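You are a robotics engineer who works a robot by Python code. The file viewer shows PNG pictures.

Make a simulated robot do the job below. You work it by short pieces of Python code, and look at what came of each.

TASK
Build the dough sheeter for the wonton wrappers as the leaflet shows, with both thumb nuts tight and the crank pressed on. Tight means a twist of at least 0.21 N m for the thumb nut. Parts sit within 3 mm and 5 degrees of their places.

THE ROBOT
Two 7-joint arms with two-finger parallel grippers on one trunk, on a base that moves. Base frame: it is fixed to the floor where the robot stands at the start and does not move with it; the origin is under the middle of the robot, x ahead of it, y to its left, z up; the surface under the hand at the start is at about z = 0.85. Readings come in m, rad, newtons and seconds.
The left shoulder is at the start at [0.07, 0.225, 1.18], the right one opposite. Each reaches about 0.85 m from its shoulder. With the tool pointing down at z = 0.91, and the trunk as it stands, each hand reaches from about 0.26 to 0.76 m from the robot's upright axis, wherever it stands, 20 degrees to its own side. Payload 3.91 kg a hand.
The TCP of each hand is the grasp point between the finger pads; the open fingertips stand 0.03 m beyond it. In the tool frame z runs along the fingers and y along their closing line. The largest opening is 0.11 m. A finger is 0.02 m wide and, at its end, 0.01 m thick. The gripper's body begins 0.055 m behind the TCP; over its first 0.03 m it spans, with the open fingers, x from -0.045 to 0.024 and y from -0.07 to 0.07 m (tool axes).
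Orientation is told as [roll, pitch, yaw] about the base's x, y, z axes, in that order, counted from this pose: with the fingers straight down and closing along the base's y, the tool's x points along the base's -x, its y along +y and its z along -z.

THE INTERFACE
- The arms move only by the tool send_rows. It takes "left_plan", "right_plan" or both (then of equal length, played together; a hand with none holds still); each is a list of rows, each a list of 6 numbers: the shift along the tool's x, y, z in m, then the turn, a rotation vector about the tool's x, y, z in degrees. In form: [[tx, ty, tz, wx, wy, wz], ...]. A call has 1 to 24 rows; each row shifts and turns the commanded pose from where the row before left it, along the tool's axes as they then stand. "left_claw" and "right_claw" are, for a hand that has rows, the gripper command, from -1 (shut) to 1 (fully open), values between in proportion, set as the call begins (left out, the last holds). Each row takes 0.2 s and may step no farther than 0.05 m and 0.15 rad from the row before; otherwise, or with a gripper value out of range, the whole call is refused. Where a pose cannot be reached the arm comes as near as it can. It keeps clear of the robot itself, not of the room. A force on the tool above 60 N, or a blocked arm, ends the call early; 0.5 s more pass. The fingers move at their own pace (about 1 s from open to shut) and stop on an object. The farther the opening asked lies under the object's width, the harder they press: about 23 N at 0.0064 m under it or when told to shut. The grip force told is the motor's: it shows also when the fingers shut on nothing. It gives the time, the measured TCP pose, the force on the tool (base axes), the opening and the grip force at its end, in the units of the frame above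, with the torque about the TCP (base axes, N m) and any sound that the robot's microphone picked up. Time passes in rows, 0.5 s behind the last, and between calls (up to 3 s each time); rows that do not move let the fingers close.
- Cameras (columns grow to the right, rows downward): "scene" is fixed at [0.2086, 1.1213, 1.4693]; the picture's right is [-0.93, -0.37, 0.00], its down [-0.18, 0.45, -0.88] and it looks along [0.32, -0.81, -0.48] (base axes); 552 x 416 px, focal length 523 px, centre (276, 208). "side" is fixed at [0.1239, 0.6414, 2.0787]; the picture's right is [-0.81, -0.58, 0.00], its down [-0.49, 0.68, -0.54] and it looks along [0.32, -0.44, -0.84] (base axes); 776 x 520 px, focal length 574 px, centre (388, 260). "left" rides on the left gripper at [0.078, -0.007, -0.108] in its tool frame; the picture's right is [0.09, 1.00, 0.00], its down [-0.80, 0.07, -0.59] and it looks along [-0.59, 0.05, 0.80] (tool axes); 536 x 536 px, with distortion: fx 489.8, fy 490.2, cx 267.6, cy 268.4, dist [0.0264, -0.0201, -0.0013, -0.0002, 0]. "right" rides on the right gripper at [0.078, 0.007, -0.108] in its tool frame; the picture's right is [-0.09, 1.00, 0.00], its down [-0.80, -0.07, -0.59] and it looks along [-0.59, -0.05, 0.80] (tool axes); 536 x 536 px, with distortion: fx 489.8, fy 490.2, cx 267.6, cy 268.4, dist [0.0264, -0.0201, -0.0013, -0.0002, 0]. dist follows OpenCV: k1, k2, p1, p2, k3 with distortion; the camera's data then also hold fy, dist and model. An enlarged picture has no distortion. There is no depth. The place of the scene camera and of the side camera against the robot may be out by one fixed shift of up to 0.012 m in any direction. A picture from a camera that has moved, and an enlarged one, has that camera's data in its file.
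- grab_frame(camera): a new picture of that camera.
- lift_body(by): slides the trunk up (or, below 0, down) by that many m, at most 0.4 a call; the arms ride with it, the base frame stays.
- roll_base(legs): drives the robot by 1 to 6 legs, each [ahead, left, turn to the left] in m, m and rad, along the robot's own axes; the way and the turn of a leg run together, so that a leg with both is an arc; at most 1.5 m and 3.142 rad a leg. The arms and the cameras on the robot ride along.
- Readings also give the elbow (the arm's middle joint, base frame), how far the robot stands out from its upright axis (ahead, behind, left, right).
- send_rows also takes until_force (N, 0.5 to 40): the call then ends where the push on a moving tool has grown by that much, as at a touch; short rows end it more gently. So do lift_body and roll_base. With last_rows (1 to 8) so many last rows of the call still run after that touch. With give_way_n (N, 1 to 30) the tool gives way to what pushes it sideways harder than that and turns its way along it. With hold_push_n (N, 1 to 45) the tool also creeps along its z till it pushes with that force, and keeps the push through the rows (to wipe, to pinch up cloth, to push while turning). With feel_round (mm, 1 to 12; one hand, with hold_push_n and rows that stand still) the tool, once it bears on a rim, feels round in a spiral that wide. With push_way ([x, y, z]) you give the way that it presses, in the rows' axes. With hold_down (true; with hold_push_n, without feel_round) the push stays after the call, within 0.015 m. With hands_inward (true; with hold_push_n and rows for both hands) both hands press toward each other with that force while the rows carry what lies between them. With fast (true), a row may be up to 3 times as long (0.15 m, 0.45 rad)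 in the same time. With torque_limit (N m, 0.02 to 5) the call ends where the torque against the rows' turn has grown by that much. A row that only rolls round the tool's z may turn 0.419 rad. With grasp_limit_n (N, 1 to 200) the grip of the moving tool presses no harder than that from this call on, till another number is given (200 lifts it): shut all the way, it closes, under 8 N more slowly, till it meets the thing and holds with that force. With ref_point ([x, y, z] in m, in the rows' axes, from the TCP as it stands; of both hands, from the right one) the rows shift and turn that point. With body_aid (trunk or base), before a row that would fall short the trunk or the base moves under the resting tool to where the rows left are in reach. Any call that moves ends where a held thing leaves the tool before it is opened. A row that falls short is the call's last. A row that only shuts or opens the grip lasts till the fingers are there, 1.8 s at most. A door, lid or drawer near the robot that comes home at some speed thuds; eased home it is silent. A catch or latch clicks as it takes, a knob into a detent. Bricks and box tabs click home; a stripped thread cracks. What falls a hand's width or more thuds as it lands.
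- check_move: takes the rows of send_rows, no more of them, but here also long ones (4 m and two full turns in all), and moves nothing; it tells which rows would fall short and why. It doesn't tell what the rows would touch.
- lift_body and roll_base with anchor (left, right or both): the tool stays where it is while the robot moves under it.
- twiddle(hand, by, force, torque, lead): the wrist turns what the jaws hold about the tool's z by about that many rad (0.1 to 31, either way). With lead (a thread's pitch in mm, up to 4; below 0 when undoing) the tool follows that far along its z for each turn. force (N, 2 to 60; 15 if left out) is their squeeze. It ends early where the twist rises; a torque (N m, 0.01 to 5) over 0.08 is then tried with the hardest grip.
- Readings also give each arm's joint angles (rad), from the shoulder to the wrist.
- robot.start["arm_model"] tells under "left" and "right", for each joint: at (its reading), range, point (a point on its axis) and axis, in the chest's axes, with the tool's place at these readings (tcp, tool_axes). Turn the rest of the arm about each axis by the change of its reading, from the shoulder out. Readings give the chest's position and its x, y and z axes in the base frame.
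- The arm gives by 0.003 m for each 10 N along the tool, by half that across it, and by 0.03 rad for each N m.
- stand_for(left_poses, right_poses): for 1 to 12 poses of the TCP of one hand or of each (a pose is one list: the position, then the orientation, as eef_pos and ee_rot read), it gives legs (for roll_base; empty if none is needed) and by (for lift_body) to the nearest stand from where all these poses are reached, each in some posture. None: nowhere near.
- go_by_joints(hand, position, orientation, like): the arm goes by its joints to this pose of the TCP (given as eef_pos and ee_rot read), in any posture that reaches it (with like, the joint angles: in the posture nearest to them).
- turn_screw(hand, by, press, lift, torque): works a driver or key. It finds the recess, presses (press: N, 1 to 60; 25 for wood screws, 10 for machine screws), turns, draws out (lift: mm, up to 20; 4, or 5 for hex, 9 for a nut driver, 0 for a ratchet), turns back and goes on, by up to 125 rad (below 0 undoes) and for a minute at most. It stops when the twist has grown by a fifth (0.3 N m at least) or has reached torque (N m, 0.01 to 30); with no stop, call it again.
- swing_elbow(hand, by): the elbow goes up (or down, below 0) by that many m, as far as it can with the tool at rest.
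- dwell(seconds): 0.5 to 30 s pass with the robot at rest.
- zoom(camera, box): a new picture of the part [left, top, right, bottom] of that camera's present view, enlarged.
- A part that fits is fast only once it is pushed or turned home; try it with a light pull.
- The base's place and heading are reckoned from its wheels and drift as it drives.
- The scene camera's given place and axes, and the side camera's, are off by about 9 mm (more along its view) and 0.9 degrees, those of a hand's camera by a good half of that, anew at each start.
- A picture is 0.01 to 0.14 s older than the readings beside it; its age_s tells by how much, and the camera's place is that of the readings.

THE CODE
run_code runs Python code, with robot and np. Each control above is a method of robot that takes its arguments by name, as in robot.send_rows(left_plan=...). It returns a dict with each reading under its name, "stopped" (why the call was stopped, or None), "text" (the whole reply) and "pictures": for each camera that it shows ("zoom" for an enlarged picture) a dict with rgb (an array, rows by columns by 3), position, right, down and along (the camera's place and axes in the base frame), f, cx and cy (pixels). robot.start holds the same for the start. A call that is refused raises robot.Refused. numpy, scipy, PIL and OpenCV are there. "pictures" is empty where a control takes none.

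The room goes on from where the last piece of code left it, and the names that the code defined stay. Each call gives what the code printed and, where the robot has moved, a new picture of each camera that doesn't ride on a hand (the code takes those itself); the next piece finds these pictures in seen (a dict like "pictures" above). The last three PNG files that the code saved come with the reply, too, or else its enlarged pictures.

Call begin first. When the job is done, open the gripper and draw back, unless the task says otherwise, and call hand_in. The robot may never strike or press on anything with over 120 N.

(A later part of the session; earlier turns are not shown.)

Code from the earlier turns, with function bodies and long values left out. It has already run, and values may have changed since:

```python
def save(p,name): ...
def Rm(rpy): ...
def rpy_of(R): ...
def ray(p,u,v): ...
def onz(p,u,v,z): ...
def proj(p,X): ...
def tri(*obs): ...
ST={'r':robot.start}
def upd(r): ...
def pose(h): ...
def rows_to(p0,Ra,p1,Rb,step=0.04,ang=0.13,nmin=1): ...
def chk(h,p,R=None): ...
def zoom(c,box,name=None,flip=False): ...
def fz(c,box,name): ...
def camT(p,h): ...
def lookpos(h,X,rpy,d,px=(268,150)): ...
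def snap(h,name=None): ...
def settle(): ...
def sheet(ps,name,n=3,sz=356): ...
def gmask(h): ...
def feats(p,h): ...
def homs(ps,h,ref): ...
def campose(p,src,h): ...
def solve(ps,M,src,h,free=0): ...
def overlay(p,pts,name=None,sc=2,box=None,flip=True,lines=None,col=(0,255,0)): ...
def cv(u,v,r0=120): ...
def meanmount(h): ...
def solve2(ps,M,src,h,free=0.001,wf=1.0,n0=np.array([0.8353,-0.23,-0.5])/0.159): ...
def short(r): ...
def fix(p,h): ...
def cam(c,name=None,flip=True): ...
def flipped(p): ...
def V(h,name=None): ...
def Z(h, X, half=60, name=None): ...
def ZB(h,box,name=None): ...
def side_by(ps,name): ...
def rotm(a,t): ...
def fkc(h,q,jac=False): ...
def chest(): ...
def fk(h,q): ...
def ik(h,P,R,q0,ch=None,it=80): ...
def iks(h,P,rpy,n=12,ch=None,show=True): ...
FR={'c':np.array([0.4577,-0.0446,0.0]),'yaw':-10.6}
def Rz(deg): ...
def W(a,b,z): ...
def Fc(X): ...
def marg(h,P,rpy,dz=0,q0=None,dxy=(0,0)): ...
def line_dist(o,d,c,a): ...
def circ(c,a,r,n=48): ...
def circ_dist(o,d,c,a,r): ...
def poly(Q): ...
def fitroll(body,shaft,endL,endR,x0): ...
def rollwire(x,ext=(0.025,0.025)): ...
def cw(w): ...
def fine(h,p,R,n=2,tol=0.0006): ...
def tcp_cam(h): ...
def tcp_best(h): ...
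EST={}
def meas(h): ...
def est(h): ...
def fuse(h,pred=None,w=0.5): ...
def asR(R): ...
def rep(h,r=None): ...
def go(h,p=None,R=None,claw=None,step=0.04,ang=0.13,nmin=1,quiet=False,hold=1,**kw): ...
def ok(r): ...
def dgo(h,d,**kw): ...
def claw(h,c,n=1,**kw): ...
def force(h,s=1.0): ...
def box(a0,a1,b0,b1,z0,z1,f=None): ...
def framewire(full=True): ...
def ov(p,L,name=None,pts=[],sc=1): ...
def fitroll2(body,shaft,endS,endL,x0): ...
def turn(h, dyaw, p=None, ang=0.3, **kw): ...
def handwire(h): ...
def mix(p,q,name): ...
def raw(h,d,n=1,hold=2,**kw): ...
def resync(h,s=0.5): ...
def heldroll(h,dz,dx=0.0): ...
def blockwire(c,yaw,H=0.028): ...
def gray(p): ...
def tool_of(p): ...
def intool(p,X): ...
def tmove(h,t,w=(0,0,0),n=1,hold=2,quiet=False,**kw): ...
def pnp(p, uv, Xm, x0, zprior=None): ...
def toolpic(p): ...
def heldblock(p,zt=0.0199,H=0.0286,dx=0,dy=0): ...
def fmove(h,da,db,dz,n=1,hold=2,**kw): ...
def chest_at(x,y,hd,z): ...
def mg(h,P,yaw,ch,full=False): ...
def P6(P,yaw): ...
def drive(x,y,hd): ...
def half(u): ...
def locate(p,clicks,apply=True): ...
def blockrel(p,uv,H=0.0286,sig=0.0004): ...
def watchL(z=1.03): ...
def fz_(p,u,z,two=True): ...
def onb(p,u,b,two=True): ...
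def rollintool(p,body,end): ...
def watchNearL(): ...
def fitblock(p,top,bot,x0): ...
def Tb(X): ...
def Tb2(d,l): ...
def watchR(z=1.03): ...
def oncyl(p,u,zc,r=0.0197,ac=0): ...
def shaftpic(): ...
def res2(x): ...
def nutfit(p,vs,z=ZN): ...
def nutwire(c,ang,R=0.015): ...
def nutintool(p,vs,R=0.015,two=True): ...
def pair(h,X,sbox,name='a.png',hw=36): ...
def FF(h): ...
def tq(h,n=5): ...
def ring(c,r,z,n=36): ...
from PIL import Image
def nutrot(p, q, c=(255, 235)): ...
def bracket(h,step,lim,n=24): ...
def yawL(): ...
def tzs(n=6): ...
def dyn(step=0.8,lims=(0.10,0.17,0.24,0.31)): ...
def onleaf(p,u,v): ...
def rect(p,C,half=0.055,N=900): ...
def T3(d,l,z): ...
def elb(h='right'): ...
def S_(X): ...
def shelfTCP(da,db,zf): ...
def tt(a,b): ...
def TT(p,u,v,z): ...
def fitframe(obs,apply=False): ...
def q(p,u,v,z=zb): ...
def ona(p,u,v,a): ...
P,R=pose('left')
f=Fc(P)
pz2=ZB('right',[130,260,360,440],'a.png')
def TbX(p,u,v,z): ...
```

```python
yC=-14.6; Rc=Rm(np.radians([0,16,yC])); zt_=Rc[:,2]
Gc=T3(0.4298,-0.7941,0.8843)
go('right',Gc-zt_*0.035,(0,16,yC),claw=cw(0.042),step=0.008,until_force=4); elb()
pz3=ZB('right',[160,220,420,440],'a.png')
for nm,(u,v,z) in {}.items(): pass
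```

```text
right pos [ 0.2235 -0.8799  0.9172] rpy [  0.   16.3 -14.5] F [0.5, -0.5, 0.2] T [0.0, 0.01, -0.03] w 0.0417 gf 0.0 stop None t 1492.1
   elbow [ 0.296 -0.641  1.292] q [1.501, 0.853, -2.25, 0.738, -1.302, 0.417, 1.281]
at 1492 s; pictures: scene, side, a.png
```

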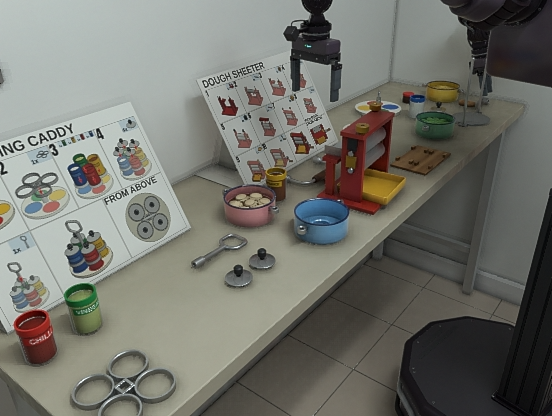

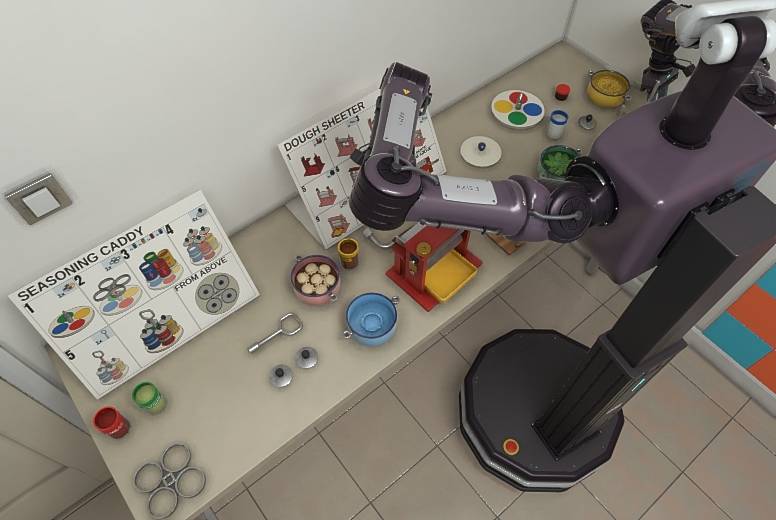

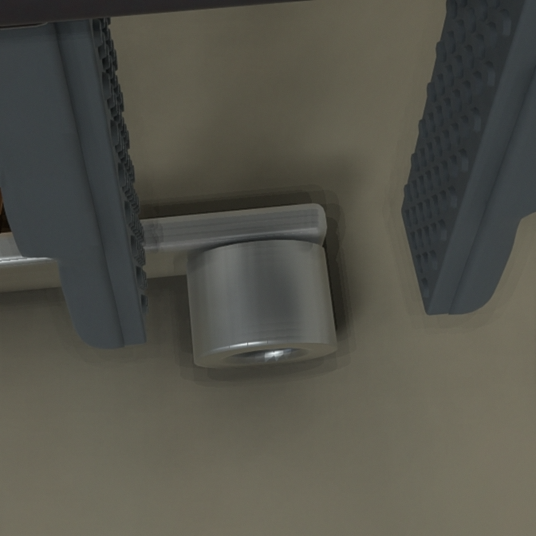

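```python
P3,R3=tool_of(pz3)
def inT(u,v,z): return (R3.T@(onz(pz3,u,v,z)-P3)).round(4)
pe=inT(180,248,0.8745); print('plate near-top edge',pe)
hl=inT(194,358,0.8635); hr=inT(337,346,0.8635); print('mouth L/R',hl,hr,(hl+hr)/2); print('back L/R',inT(187,265,0.8635),inT(324,247,0.8635))
dx=pe[0]+0.0122; dy=(hl[1]+hr[1])/2; print(dx,dy)
```

```text
plate near-top edge [-0.0131  0.0153  0.0405]
mouth L/R [0.0007 0.0146 0.0561] [ 0.001  -0.0113  0.0562] [0.0009 0.0017 0.0561]
back L/R [-0.0157  0.0144  0.0513] [-0.0166 -0.0114  0.051 ]
-0.0008999999999999998 0.0016500000000000004
at 1492 s; pictures: none, as the robot has not moved
```

```python
tmove('right',[-0.0007,0.0016,0.012],n=3,until_force=3)
r=tmove('right',[0,0,0.0222],n=10,until_force=3); elb()
pz4=ZB('right',[160,220,420,440],'a.png'); sc=zoom('scene',[440,60,510,120],'b.png')
```

```text
right pos [ 0.2208 -0.878   0.9052] rpy [ -0.   16.5 -14.5] F [-0.26, -0.26, -0.08] T [-0.01, 0.0, -0.02] w 0.0417 gf 0.0 stop None t 1493.2
right pos [ 0.2142 -0.8765  0.884 ] rpy [ -0.   16.4 -14.5] F [0.02, 0.27, 0.32] T [0.0, 0.03, -0.01] w 0.0417 gf 0.1 stop None t 1495.8
   elbow [ 0.293 -0.637  1.274] q [1.41, 0.843, -2.227, 0.71, -1.234, 0.417, 1.3]
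at 1496 s; pictures: scene, side, a.png, b.png
```

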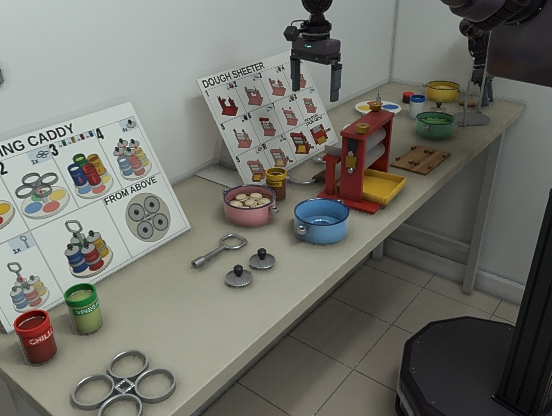

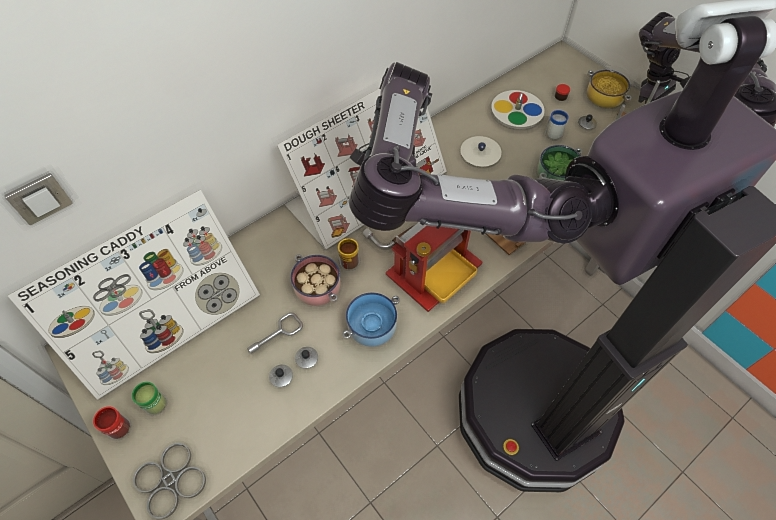

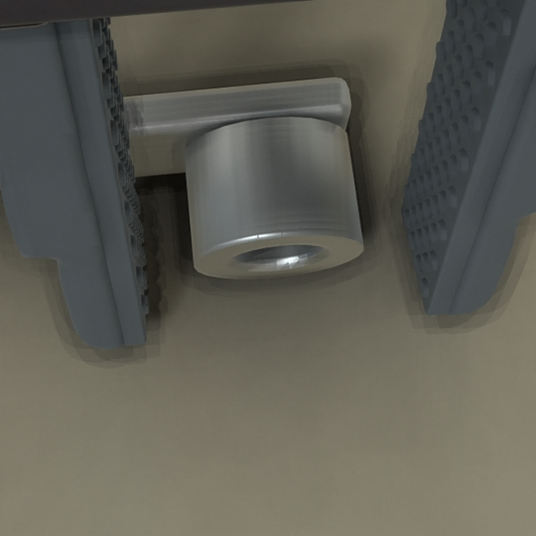

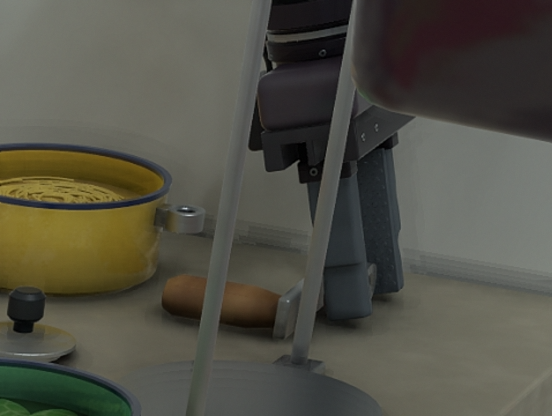

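```python
P3,R3=tool_of(pz4)
def inT(u,v,z): return (R3.T@(onz(pz4,u,v,z)-P3)).round(4)
pe=inT(170,127,0.8745); hl=inT(193,264,0.8635); hr=inT(363,249,0.8635); print(pe,hl,hr,'mouth centre',inT(279,255,0.8635))
dx=float(np.clip(pe[0]+0.0115,-0.002,0.001)); dy=(hl[1]+hr[1])/2; print(dx,dy)
tmove('right',[dx,dy,0],until_force=3,n=2)
claw('right',-1,5)
pG=ZB('right',[160,220,420,440],'a.png')
dgo('right',[0,0,0.010],step=0.003)
print(force('right',1.0))
pH=ZB('right',[160,220,420,440],'b.png'); sc=zoom('scene',[440,60,510,120],'c.png')
```

```text
[-0.0135  0.015   0.0061] [0.001  0.0134 0.0218] [ 0.0011 -0.0127  0.0219] mouth centre [0.0008 0.0002 0.0218]
-0.002 0.0003500000000000005
right pos [ 0.2164 -0.8765  0.8838] rpy [  0.   16.5 -14.5] F [-0.1, 0.09, -0.2] T [-0.02, -0.01, -0.01] w 0.0417 gf 0.1 stop None t 1496.8
right pos [ 0.2164 -0.8766  0.8835] rpy [ -0.   16.3 -14.5] F [-0.09, -0.04, 0.39] T [-0.04, 0.03, -0.02] w 0.0255 gf 23.3 stop None t 1498.5
right pos [ 0.2167 -0.8765  0.8933] rpy [ -0.   16.2 -14.4] F [-0.6, 0.7, -1.8] T [-0.04, 0.06, -0.01] w 0.0255 gf 23.3 stop None t 1499.5
right mean F [0.05, -0.17, -1.37] T [-0.02, 0.08, -0.02] w 0.0255
[ 0.05 -0.17 -1.37]
at 1501 s; pictures: scene, side, a.png, b.png, c.png
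```

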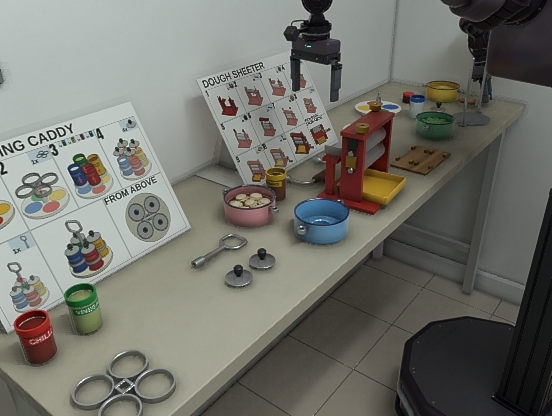

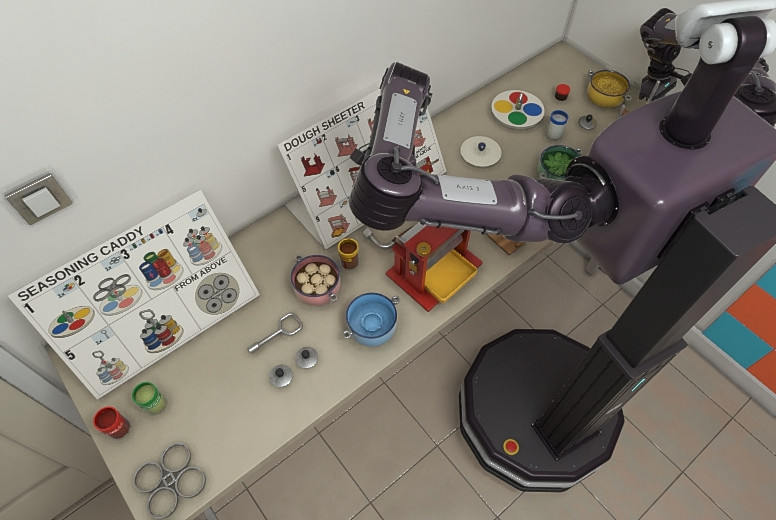

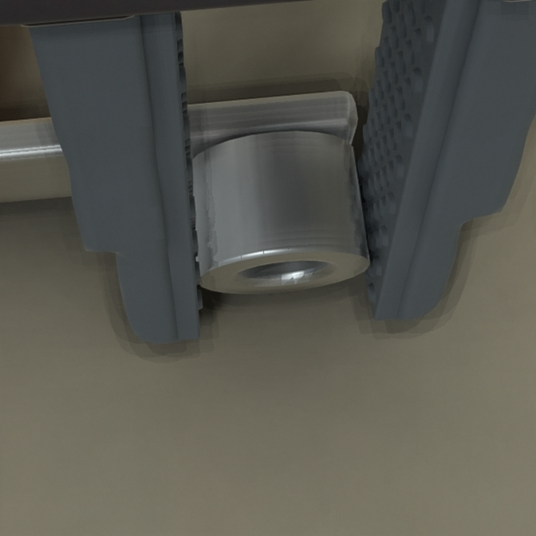

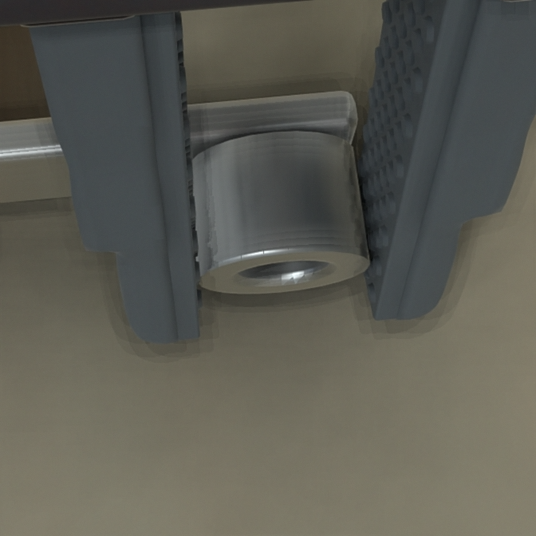

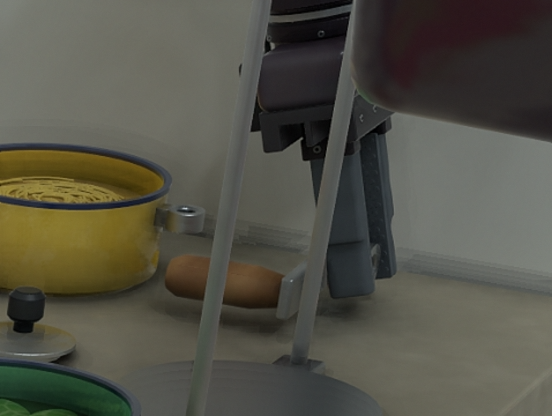

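```python
P3,R3=tool_of(pG)
mouth=R3.T@(onz(pG,285.5,271,0.8635)-P3); axis=R3.T@(Rz(-14.6)@np.array([-1.,0,0])); CR={'m':mouth,'ax':axis,'arm':R3.T@(Rz(-14.6)@np.array([0,1.,0]))}; print(CR)
dgo('right',[0,0,0.04],step=0.008)
r=robot.lift_body(by=0.105); upd(r); EST.clear(); print(r['stopped'],r['chest position'],Tb(r['right_eef_pos']))
go('right',T3(0.435,-0.785,1.15),(0,16,-14.6),step=0.012); elb()
pH=ZB('right',[160,220,420,440],'b.png')
```

```text
{'m': array([ 0.0035, -0.0004,  0.0221]), 'ax': array([0.9601, 0.003 , 0.2795]), 'arm': array([-0.0027,  1.    , -0.0015])}
right pos [ 0.2167 -0.877   0.9335] rpy [ -0.   16.2 -14.4] F [0.4, -0.1, -1.5] T [-0.03, 0.05, 0.02] w 0.0255 gf 22.7 stop None t 1502.1
None [0.071, -0.1787, 1.4242] [ 0.433 -0.792  1.038]
right pos [ 0.2213 -0.8696  1.1504] rpy [  0.1  16.  -14.7] F [0.6, -0.4, -1.2] T [-0.02, 0.06, 0.02] w 0.0255 gf 23.1 stop None t 1506.4
   elbow [ 0.253 -0.653  1.483] q [1.986, 0.965, -2.48, 1.056, -1.482, 0.422, 1.319]
at 1506 s; pictures: scene, side, b.png
```

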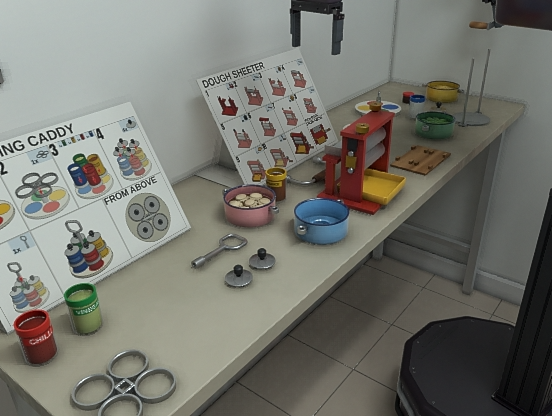

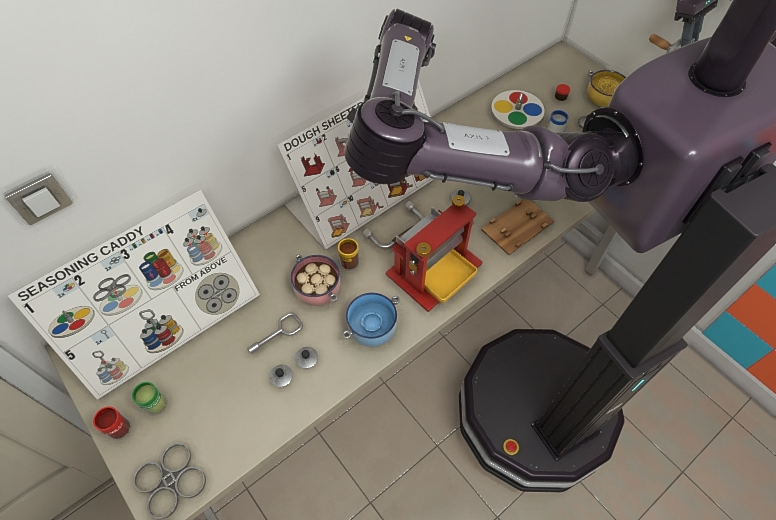

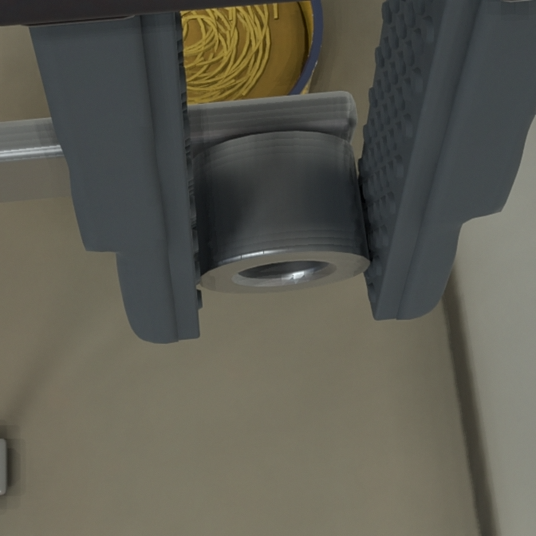

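```python
def mgr(h,P,rpy,st,hd,z,q7s=(-2,0,2)):
    import io,contextlib
    best=None
    with contextlib.redirect_stdout(io.StringIO()):
        out=iks(h,P,rpy,n=8,ch=chest_at(*Tb2(*st)[:2],hd,z),show=False)
    return out
o_=mgr('right',W(0,-0.12,0.966),(0,16,259),(0,0.06),-12,1.42); print(type(o_),o_ if not isinstance(o_,list) else o_[:3])
```

```text
<class 'list'> [(array([ 0.0637, -0.2023, -0.0367,  1.6372,  0.5503, -1.7234,  1.0583]), np.float64(0.19909206490766107), array([ 0.088 , -0.125 ,  1.1282]), False), (array([ 0.0413, -0.2821,  0.1361,  1.6659, -0.0636, -1.7105,  1.4927]), np.float64(0.1193306925732684), array([ 0.0854, -0.1041,  1.1323]), False)]
at 1506 s; pictures: none, as the robot has not moved
```

```python
go('right',T3(0.47,-0.70,1.16),(0,16,-5),step=0.012); elb()
xy=Tb2(-0.02,0.08); drive(xy[0],xy[1],-12); EST.clear(); print(Tb(ST['r']['right_eef_pos']),Tb(ST['r']['left_eef_pos'])); elb(); elb('left')
pH=ZB('right',[160,220,420,440],'b.png')
qr=np.array(ST['r']['right_joint angles']); qr[6]=-2.0
ql=np.array(ST['r']['left_joint angles'])
for dz in (0,-0.06,-0.12):
    print(dz,'R press',marg('right',W(0,-0.12,0.966),(0,16,259),dz,q0=qr),marg('right',W(0,-0.16,1.05),(0,16,259),dz,q0=qr))
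    q1=ql.copy(); q1[6]=-1.5
    print('   L back',marg('left',W(0,0.10,0.966),(0,16,79),dz,q0=q1),marg('left',W(0,0.115,0.966),(0,-35,259),dz,q0=ql))
    for yw in (-11,-30):
        for q7 in (-2.5,2.3):
            q1=ql.copy(); q1[6]=q7; q1[5]=-0.8
            print('   L view',yw,q7,[marg('left',W(-0.14,-0.10,0.97),(0,pt,yw),dz,q0=q1) for pt in (-40,-55)])
```

```text
right pos [ 0.2769 -0.7968  1.1597] rpy [-0.3 16.  -5.1] F [-0.8, -0.6, -2.6] T [-0.05, 0.05, 0.03] w 0.0255 gf 23.0 stop None t 1509.0
   elbow [ 0.26  -0.647  1.505] q [2.056, 0.913, -2.431, 1.337, -1.477, 0.367, 1.468]
[0.0033, 0.088, -0.197] None
left pos [0.4805 0.3389 1.2162] rpy [  0.2  -0.2 -99.2] F [-0.3, -1.3, -0.9] T [0.0, -0.04, 0.03] w 0.1099 gf 0.0 stop None t 1512.2
right pos [ 0.3618 -0.4586  1.1601] rpy [-0.4 16.1  9.6] F [0.1, -1.0, -1.6] T [-0.03, 0.07, 0.0] w 0.0255 gf 22.7 stop None t 1512.2
[ 0.467 -0.352  1.16 ] [0.377 0.45  1.216]
   elbow [ 0.253 -0.353  1.504] q [2.054, 0.911, -2.431, 1.337, -1.477, 0.367, 1.468]
   elbow [0.121 0.589 1.523] q [2.445, 1.14, -2.431, 2.011, -1.391, 0.278, 0.787]
0 R press 0.6 0.47
   L back 0.6 0.78
   L view -11 -2.5 [0.0, 0.0]
   L view -11 2.3 [0.35, 0.23]
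   L view -30 -2.5 [-0.027, -0.019]
   L view -30 2.3 [0.45, 0.27]
-0.06 R press 0.51 0.39
   L back 0.54 0.71
   L view -11 -2.5 [-0.082, -0.085]
   L view -11 2.3 [0.32, 0.25]
   L view -30 -2.5 [0.0, 0.0]
   L view -30 2.3 [0.48, 0.36]
-0.12 R press 0.44 0.33
   L back 0.49 0.65
   L view -11 -2.5 [-0.109, -0.262]
   L view -11 2.3 [0.16, 0.14]
   L view -30 -2.5 [0.0, -0.091]
   L view -30 2.3 [0.41, 0.42]
at 1512 s; pictures: scene, side, b.png
```

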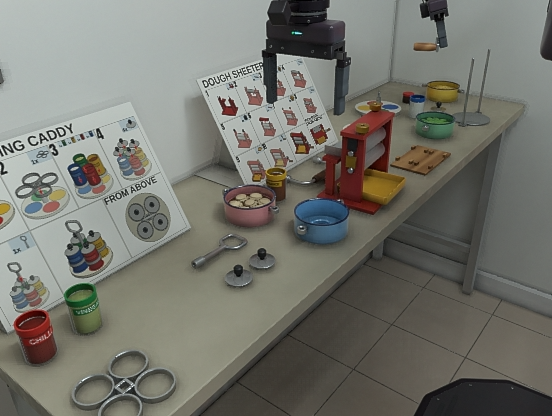

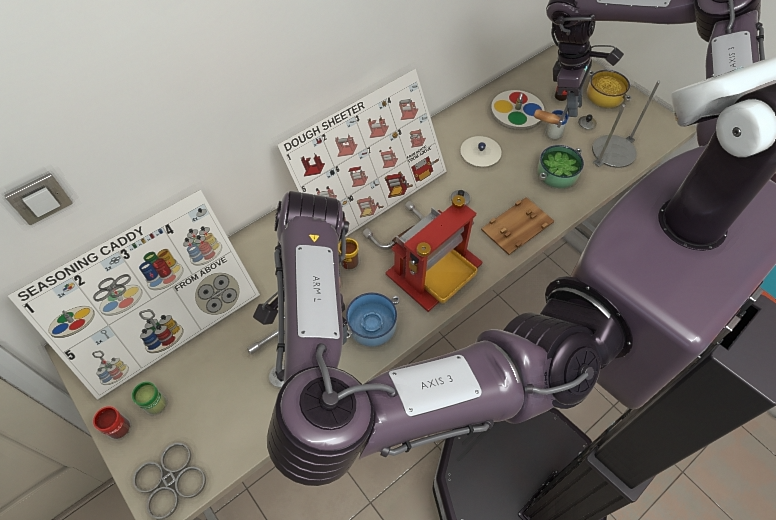

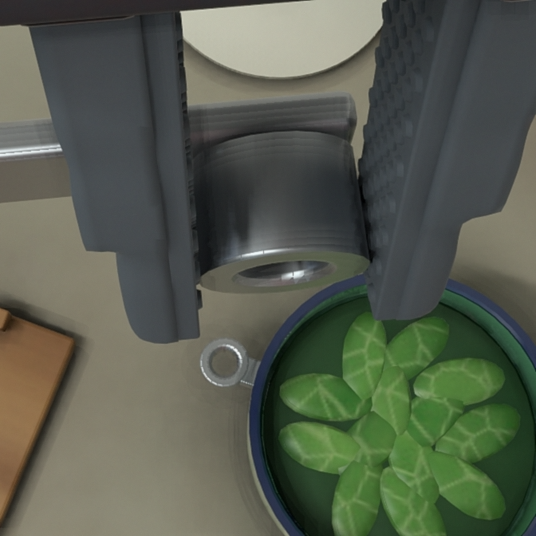

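```python
Pt=W(-0.02,-0.29,1.04)
turn('right',60,p=Pt,ang=0.12); elb()
turn('right',95,p=Pt,ang=0.12); elb()
turn('right',94.5,p=W(0,-0.26,1.03),ang=0.12); elb()
pH=ZB('right',[160,220,420,440],'b.png')
```

```text
right pos [ 0.3837 -0.3366  1.0402] rpy [-0.5 16.1 69.3] F [-0.2, -0.4, -1.3] T [-0.07, -0.03, -0.02] w 0.0255 gf 23.0 stop None t 1514.6
   elbow [ 0.289 -0.328  1.45 ] q [1.749, 0.803, -2.279, 1.672, -1.213, -0.094, 1.007]
right pos [ 0.3821 -0.3372  1.0412] rpy [ -0.7  16.3 164.6] F [-0.5, 0.2, -1.4] T [0.04, -0.06, -0.01] w 0.0254 gf 23.0 stop None t 1517.9
   elbow [ 0.19  -0.407  1.426] q [1.693, 1.236, -2.171, 1.911, -0.862, -0.288, -0.918]
right pos [ 0.4097 -0.3074  1.0292] rpy [  -1.2   16.2 -100.9] F [-0.1, 0.2, -0.7] T [0.05, 0.04, -0.01] w 0.0254 gf 23.8 stop None t 1521.1
   elbow [ 0.248 -0.367  1.426] q [1.628, 1.009, -2.145, 1.555, -0.911, 0.288, -2.583]
at 1521 s; pictures: scene, side, b.png
```

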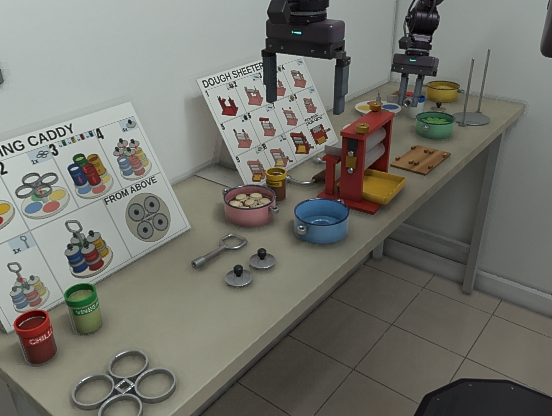

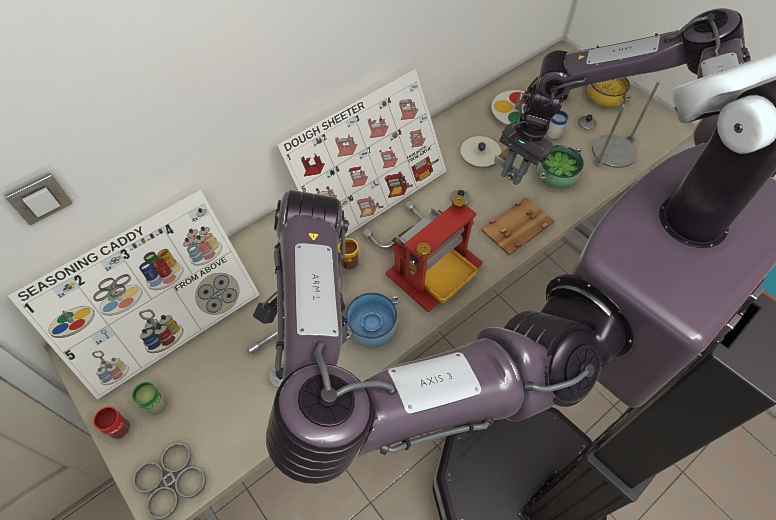

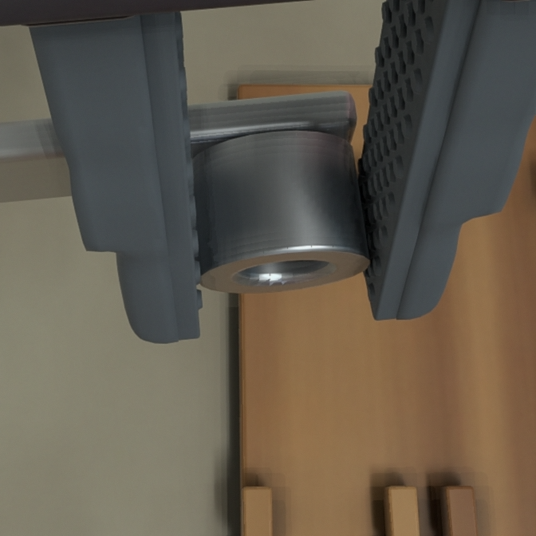

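```python
yK=FR['yaw']-90
Rk=Rm(np.radians([0,16.2,yK])); print('axis in frame',Rz(FR['yaw']).T@Rk@CR['ax'],'arm',Rz(FR['yaw']).T@Rk@CR['arm'])
def crankTCP(a,b,z,R=None): 
    R=Rk if R is None else R
    return W(a,b,z)-R@CR['m']
go('right',crankTCP(0,-0.19,0.975),(0,16.2,yK),step=0.012)
go('right',crankTCP(0,-0.15,0.9465),(0,16.2,yK),step=0.008,until_force=3); elb()
go('left',W(-0.14,0.28,1.14),(0,-5,-70),step=0.03)
go('left',W(-0.17,0.10,1.06),(0,-25,-30),step=0.03); elb('left')
print(chk('left',W(-0.15,-0.10,0.985),(0,-48,-17))['text'])
```

```text
axis in frame [ 0.003   1.     -0.0005] arm [ 1.     -0.0031  0.0007]
right pos [ 0.421  -0.2504  0.9952] rpy [   0.2   16.2 -101.1] F [-1.2, 0.1, -1.2] T [0.05, 0.05, -0.02] w 0.0254 gf 22.9 stop None t 1522.6
right pos [ 0.4276 -0.2117  0.9666] rpy [   0.    16.3 -100.7] F [0.6, -0.3, -1.0] T [0.02, 0.06, 0.01] w 0.0254 gf 22.9 stop None t 1525.1
   elbow [ 0.292 -0.324  1.388] q [1.431, 0.794, -2.091, 1.527, -0.757, 0.14, -2.412]
left pos [0.373  0.247  1.1402] rpy [ -0.  -5. -70.] F [0.5, -0.2, 0.1] T [-0.03, -0.03, -0.02] w 0.1099 gf 0.0 stop None t 1527.0
left pos [0.3113 0.0742 1.0593] rpy [ -0.3 -25.  -29.9] F [0.6, 0.7, 0.1] T [-0.02, 0.0, -0.03] w 0.1099 gf 0.0 stop None t 1529.3
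   elbow [0.282 0.45  1.316] q [1.176, 0.487, -1.758, 2.293, -1.477, -0.944, 3.04]
left hand would fall short: row 1, 2, 3 (row 1: joint 5, 7 at its end (1 is at the shoulder); short by 0.071 m and 0.157 rad; another posture of the arm reaches the last pose; with body_aid the robot looks for a place from which the rows are in reach)
left hand would fall short: row 1, 2, 3 (row 1: joint 5, 7 at its end (1 is at the shoulder); short by 0.071 m and 0.157 rad; another posture of the arm reaches the last pose; with body_aid the robot looks for a place from which the rows are in reach)
at 1529 s; pictures: scene, side
```

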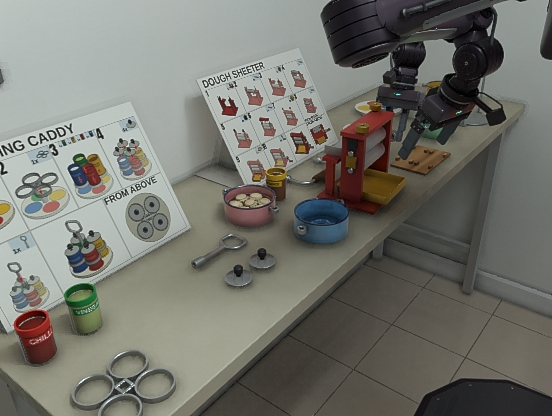

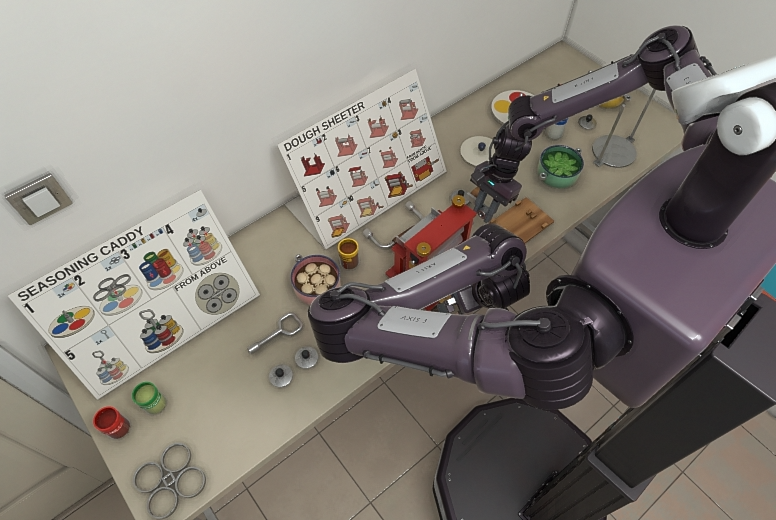

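```python
go('left',W(-0.15,0.20,1.10),(0,0,-50),step=0.03)
turn('left',-115,p=W(-0.16,0.18,1.10)); turn('left',-116,p=W(-0.17,0.12,1.08)); elb('left')
pr=V('right','a.png'); pz=ZB('right',[170,230,410,470],'b.png'); print(proj(pz,W(0,-0.119,0.9457)))
```

```text
left pos [0.3449 0.1723 1.1011] rpy [  0.3  -0.1 -50. ] F [0.2, -0.2, -0.1] T [-0.01, 0.01, -0.03] w 0.1099 gf 0.0 stop None t 1530.8
left pos [0.3336 0.1523 1.0998] rpy [   0.2   -0.1 -165.1] F [0.2, 0.2, 0.7] T [-0.02, -0.06, 0.03] w 0.1099 gf 0.1 stop None t 1534.9
left pos [0.3129 0.0954 1.0808] rpy [ 0.1  0.  79. ] F [0.4, 0.6, -0.5] T [0.03, 0.02, 0.01] w 0.1099 gf 0.1 stop None t 1539.2
   elbow [0.31  0.409 1.502] q [1.901, 0.319, -2.176, 2.248, -0.99, -0.049, -1.314]
[319.1736 478.2718]
at 1539 s; pictures: scene, side, a.png, b.png
```

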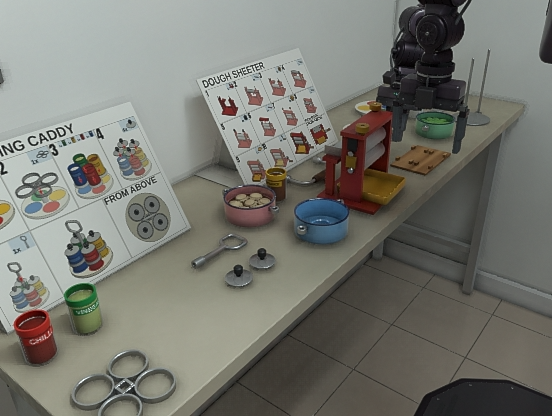

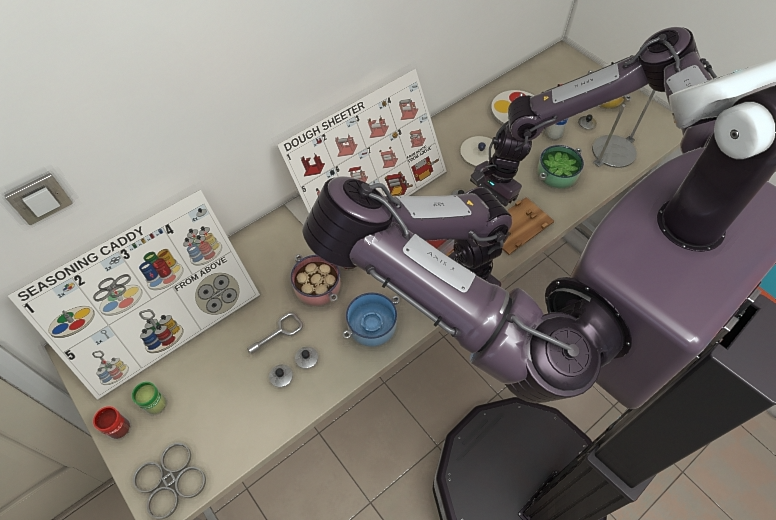

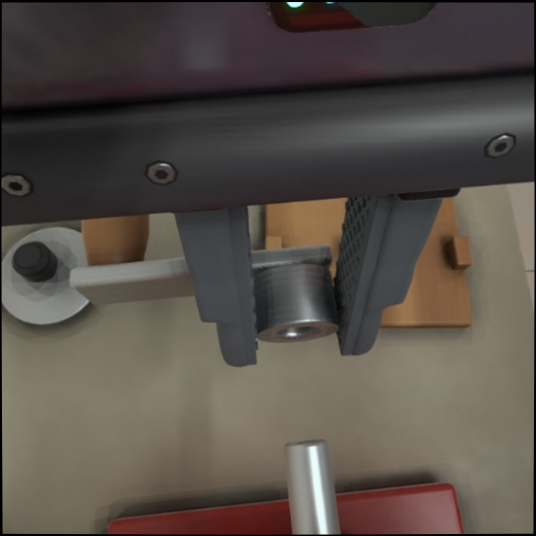

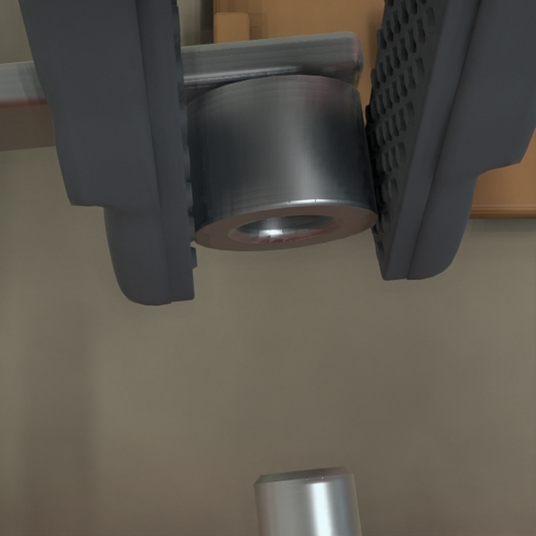

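```python
def viewpose(tgt,az,el,dist,off=20):
    az,el=np.radians(az),np.radians(el)
    tz=np.array([np.cos(el)*np.cos(az),np.cos(el)*np.sin(az),np.sin(el)]); tx=np.array([np.sin(az),-np.cos(az),0]); ty=np.cross(tz,tx)
    d=np.cos(np.radians(off))*tz-np.sin(np.radians(off))*tx
    cam=np.array(tgt)-dist*d; tcp=cam-0.078*tx+0.108*tz
    return W(*tcp),Rz(FR['yaw'])@np.c_[tx,ty,tz],tcp,cam
for el in (-15,-25,-35):
  for az in (-20,-30):
    Pv,Rv,tcp,cam=viewpose((0,-0.125,0.9457),az,el,0.27)
    print(el,az,tcp.round(3),cam.round(3),end=' '); chk('left',Pv,Rv)
```

```text
-15 -20 [-0.137 -0.09   0.983] [-0.262 -0.128  1.011] left hand would fall short: row 4, 5 (row 4: the arm would meet the robot's body; short by 0.046 m and 0.279 rad; another posture of the arm reaches the last pose; with body_aid the robot looks for a place from which the rows are in reach)
-15 -30 [-0.129 -0.067  0.983] [-0.258 -0.082  1.011] left hand would fall short: row 5 (row 5: the arm would meet the robot's body; short by 0.027 m and 0.175 rad; another posture of the arm reaches the last pose; with body_aid the robot looks for a place from which the rows are in reach)
-25 -20 [-0.129 -0.093  1.007] [-0.248 -0.133  1.053] left hand would fall short: row 4 (row 4: the arm would meet the robot's body; short by 0.055 m and 0.279 rad; another posture of the arm reaches the last pose; with body_aid the robot looks for a place from which the rows are in reach)
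-25 -30 [-0.122 -0.071  1.007] [-0.245 -0.09   1.053] left hand would fall short: row 5 (row 5: the arm would meet the robot's body; short by 0.008 m and 0.052 rad; another posture of the arm reaches the last pose; with body_aid the robot looks for a place from which the rows are in reach)
-35 -20 [-0.117 -0.098  1.029] [-0.227 -0.141  1.091] every row is in reach
-35 -30 [-0.111 -0.078  1.029] [-0.226 -0.101  1.091] every row is in reach
at 1539 s; pictures: scene, side
```

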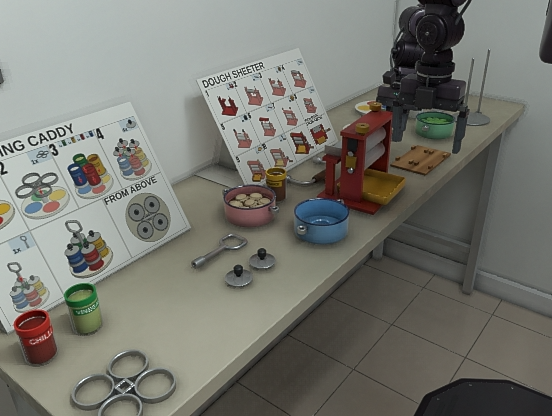

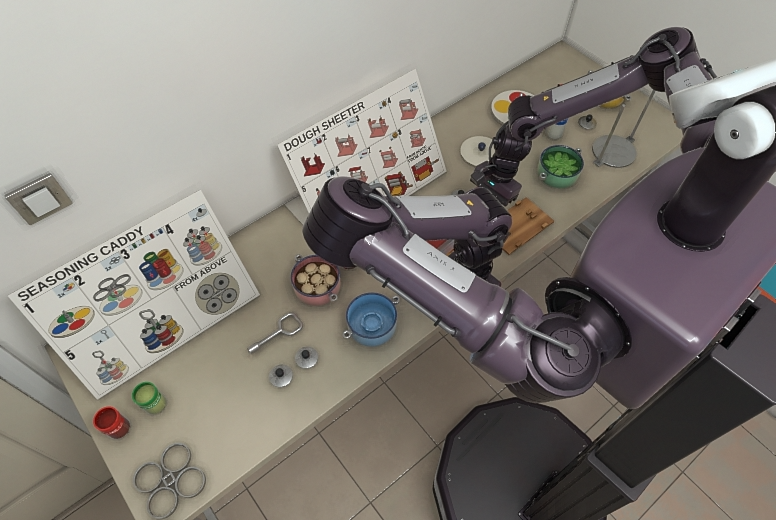

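```python
Pv,Rv,tcp,cam=viewpose((0,-0.125,0.9457),-30,-38,0.32); print(tcp,cam); res=chk('left',Pv,Rv)
if 'every row' in res['text']:
    go('left',Pv,Rv,step=0.02,ang=0.1)
print(Fc(onz(pz,305,475,0.9457)))
fmove('right',0.0019,0.015,0,n=4)
pl=Z('left',W(0,-0.125,0.9457),55,'a.png'); pz=ZB('right',[170,230,410,470],'b.png'); V('left','c.png')
```

```text
[-0.1472 -0.0763  1.0643] [-0.2599 -0.1013  1.1308]
every row is in reach
Traceback (most recent call last):
  File "code33", line 32, in go
    fuse(h,None if bad else (p,R))
    ~~~~^^^^^^^^^^^^^^^^^^^^^^^^^^
  File "code33", line 10, in fuse
    Pm,Rm_=meas(h)
           ~~~~^^^
  File "code33", line 4, in meas
    P1,R1=pose(h); P2,R2=tcp_cam(h)
                         ~~~~~~~^^^
  File "code32", line 10, in tcp_cam
    p=cam(h); C,o=p['raw']; Cn,tn=NOM[h]; R=C@Cn.T; return o-R@tn,R
TypeError: 'numpy.ndarray' object is not callable
at 1542 s; pictures: scene, side
```

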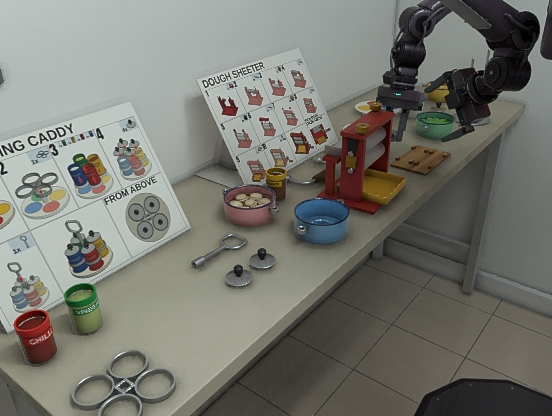

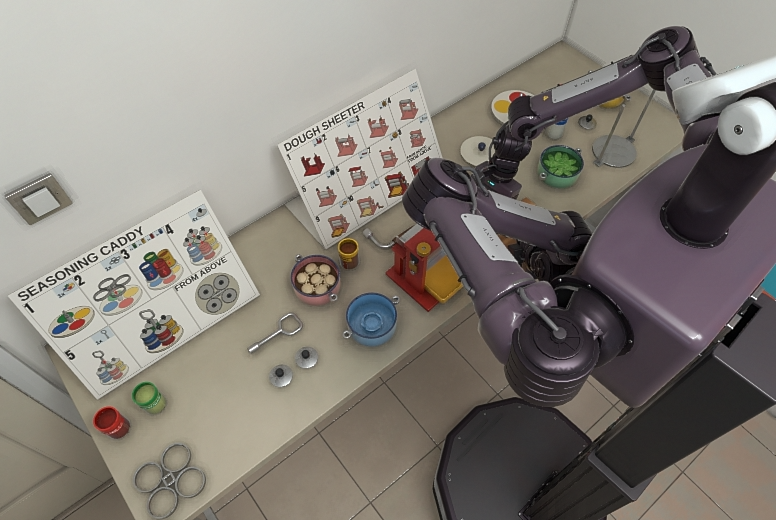

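```python
import linecache,re
exec(''.join(linecache.cache['code20'][2][8:14]))
EST.clear(); r=robot.dwell(seconds=0.5); upd(r); rep('left'); rep('right')
print(Fc(onz(pz,305,475,0.9457)))
fmove('right',0.0019,0.015,0,n=4)
pl=Z('left',W(0,-0.125,0.9457),55,'a.png'); pz=ZB('right',[170,230,410,470],'b.png'); V('left','c.png')
```

```text
left pos [ 0.3009 -0.1019  1.0638] rpy [-51.7  -0.   49.3] F [0.09, -0.22, 0.03] T [-0.03, -0.03, 0.01] w 0.1099 gf 0.1 stop None t 1542.5
right pos [ 0.4277 -0.214   0.9652] rpy [   0.    16.1 -100.7] F [-0.38, -0.28, -0.96] T [0.04, 0.09, -0.01] w 0.0254 gf 23.3 stop None t 1542.5
[ 0.0018 -0.1196  0.9457]
right pos [ 0.4324 -0.1995  0.9656] rpy [  -0.    16.1 -100.8] F [-0.25, 0.13, -1.01] T [0.02, 0.06, 0.02] w 0.0254 gf 22.9 stop None t 1544.6
at 1545 s; pictures: scene, side, a.png, b.png, c.png
```

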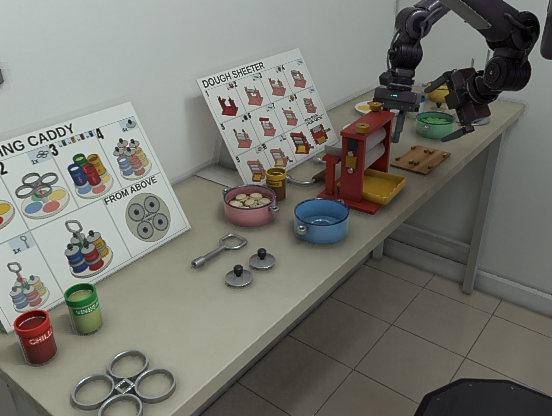

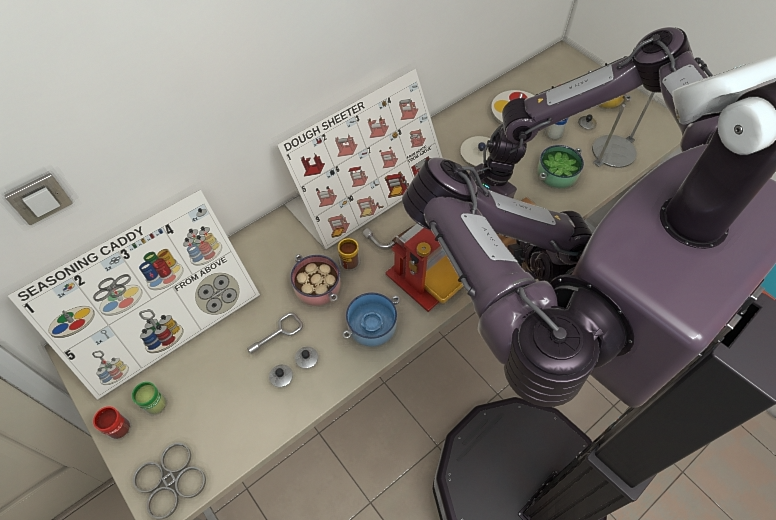

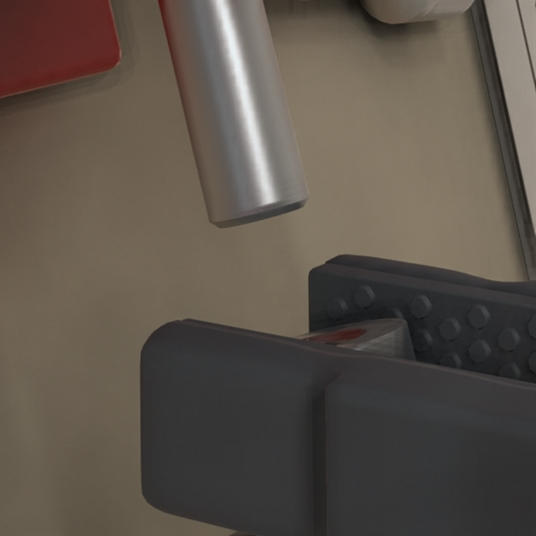

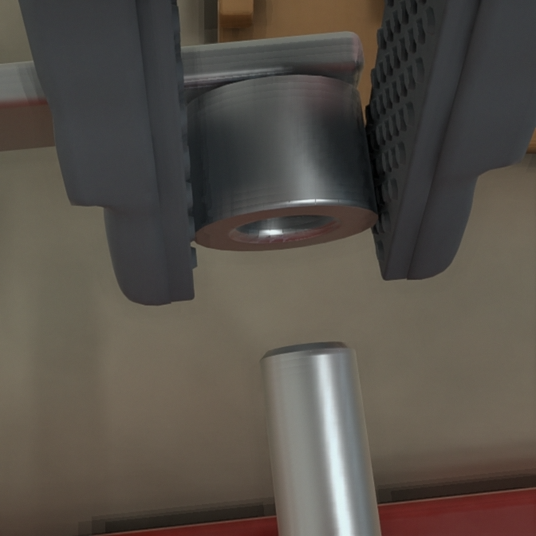

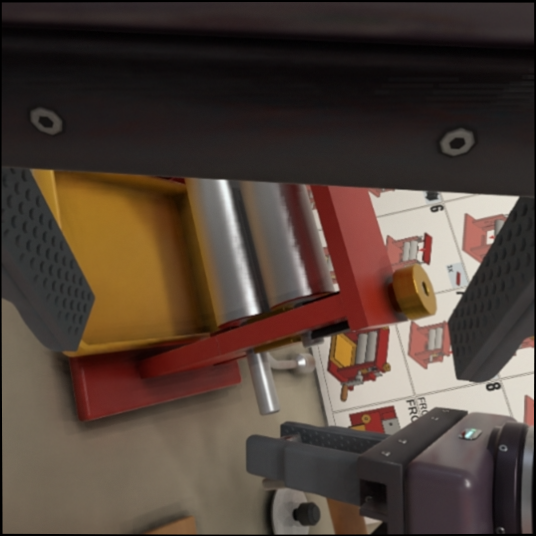

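```python
P3,R3=tool_of(pz)
M=P3+R3@CR['m']; axw=R3@CR['ax']
S_end,err=tri((pl,261,217),(pz,308,349)); print('shaft end',Fc(S_end),err,'mouth',Fc(M))
def circ3(c,n,r,k=48):
    n=np.array(n,float)/np.linalg.norm(n); u=np.cross(n,[0,0,1.]); u/=np.linalg.norm(u); v=np.cross(n,u); t=np.linspace(0,2*np.pi,k+1)
    return np.array(c)+r*(np.outer(np.cos(t),u)+np.outer(np.sin(t),v))
from PIL import ImageDraw
def draw(p,curves,name,sc=2,crop=None):
    im=Image.fromarray(np.asarray(p['rgb']).astype(np.uint8)); im=im.resize((im.width*sc,im.height*sc),Image.LANCZOS); im=im.point(lambda x:min(255,int(255*(x/255)**0.7))); d=ImageDraw.Draw(im)
    for cv_ in curves:
        pts=[tuple((np.array(proj(p,x))+0.5)*sc-0.5) for x in cv_]; d.line(pts,fill=(0,255,0),width=1)
    if crop: im=im.crop([c*sc for c in crop])
    im.save(name)
bw=Rz(FR['yaw'])@np.array([0,1.,0])
cs=[circ3(M,axw,0.0131),circ3(M,axw,0.008),circ3(S_end+bw*0.001,bw,0.0063),circ3(S_end+bw*0.025,bw,0.0063)]
draw(pl,cs,'a.png',3,(170,150,450,400)); draw(pz,cs,'b.png',2,(150,150,450,536))
```

```text
shaft end [ 0.001  -0.1201  0.9459] [0.0006297432421798926, 0.0006297432421798797] mouth [ 0.0018 -0.1376  0.946 ]
at 1545 s; pictures: a.png, b.png
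```

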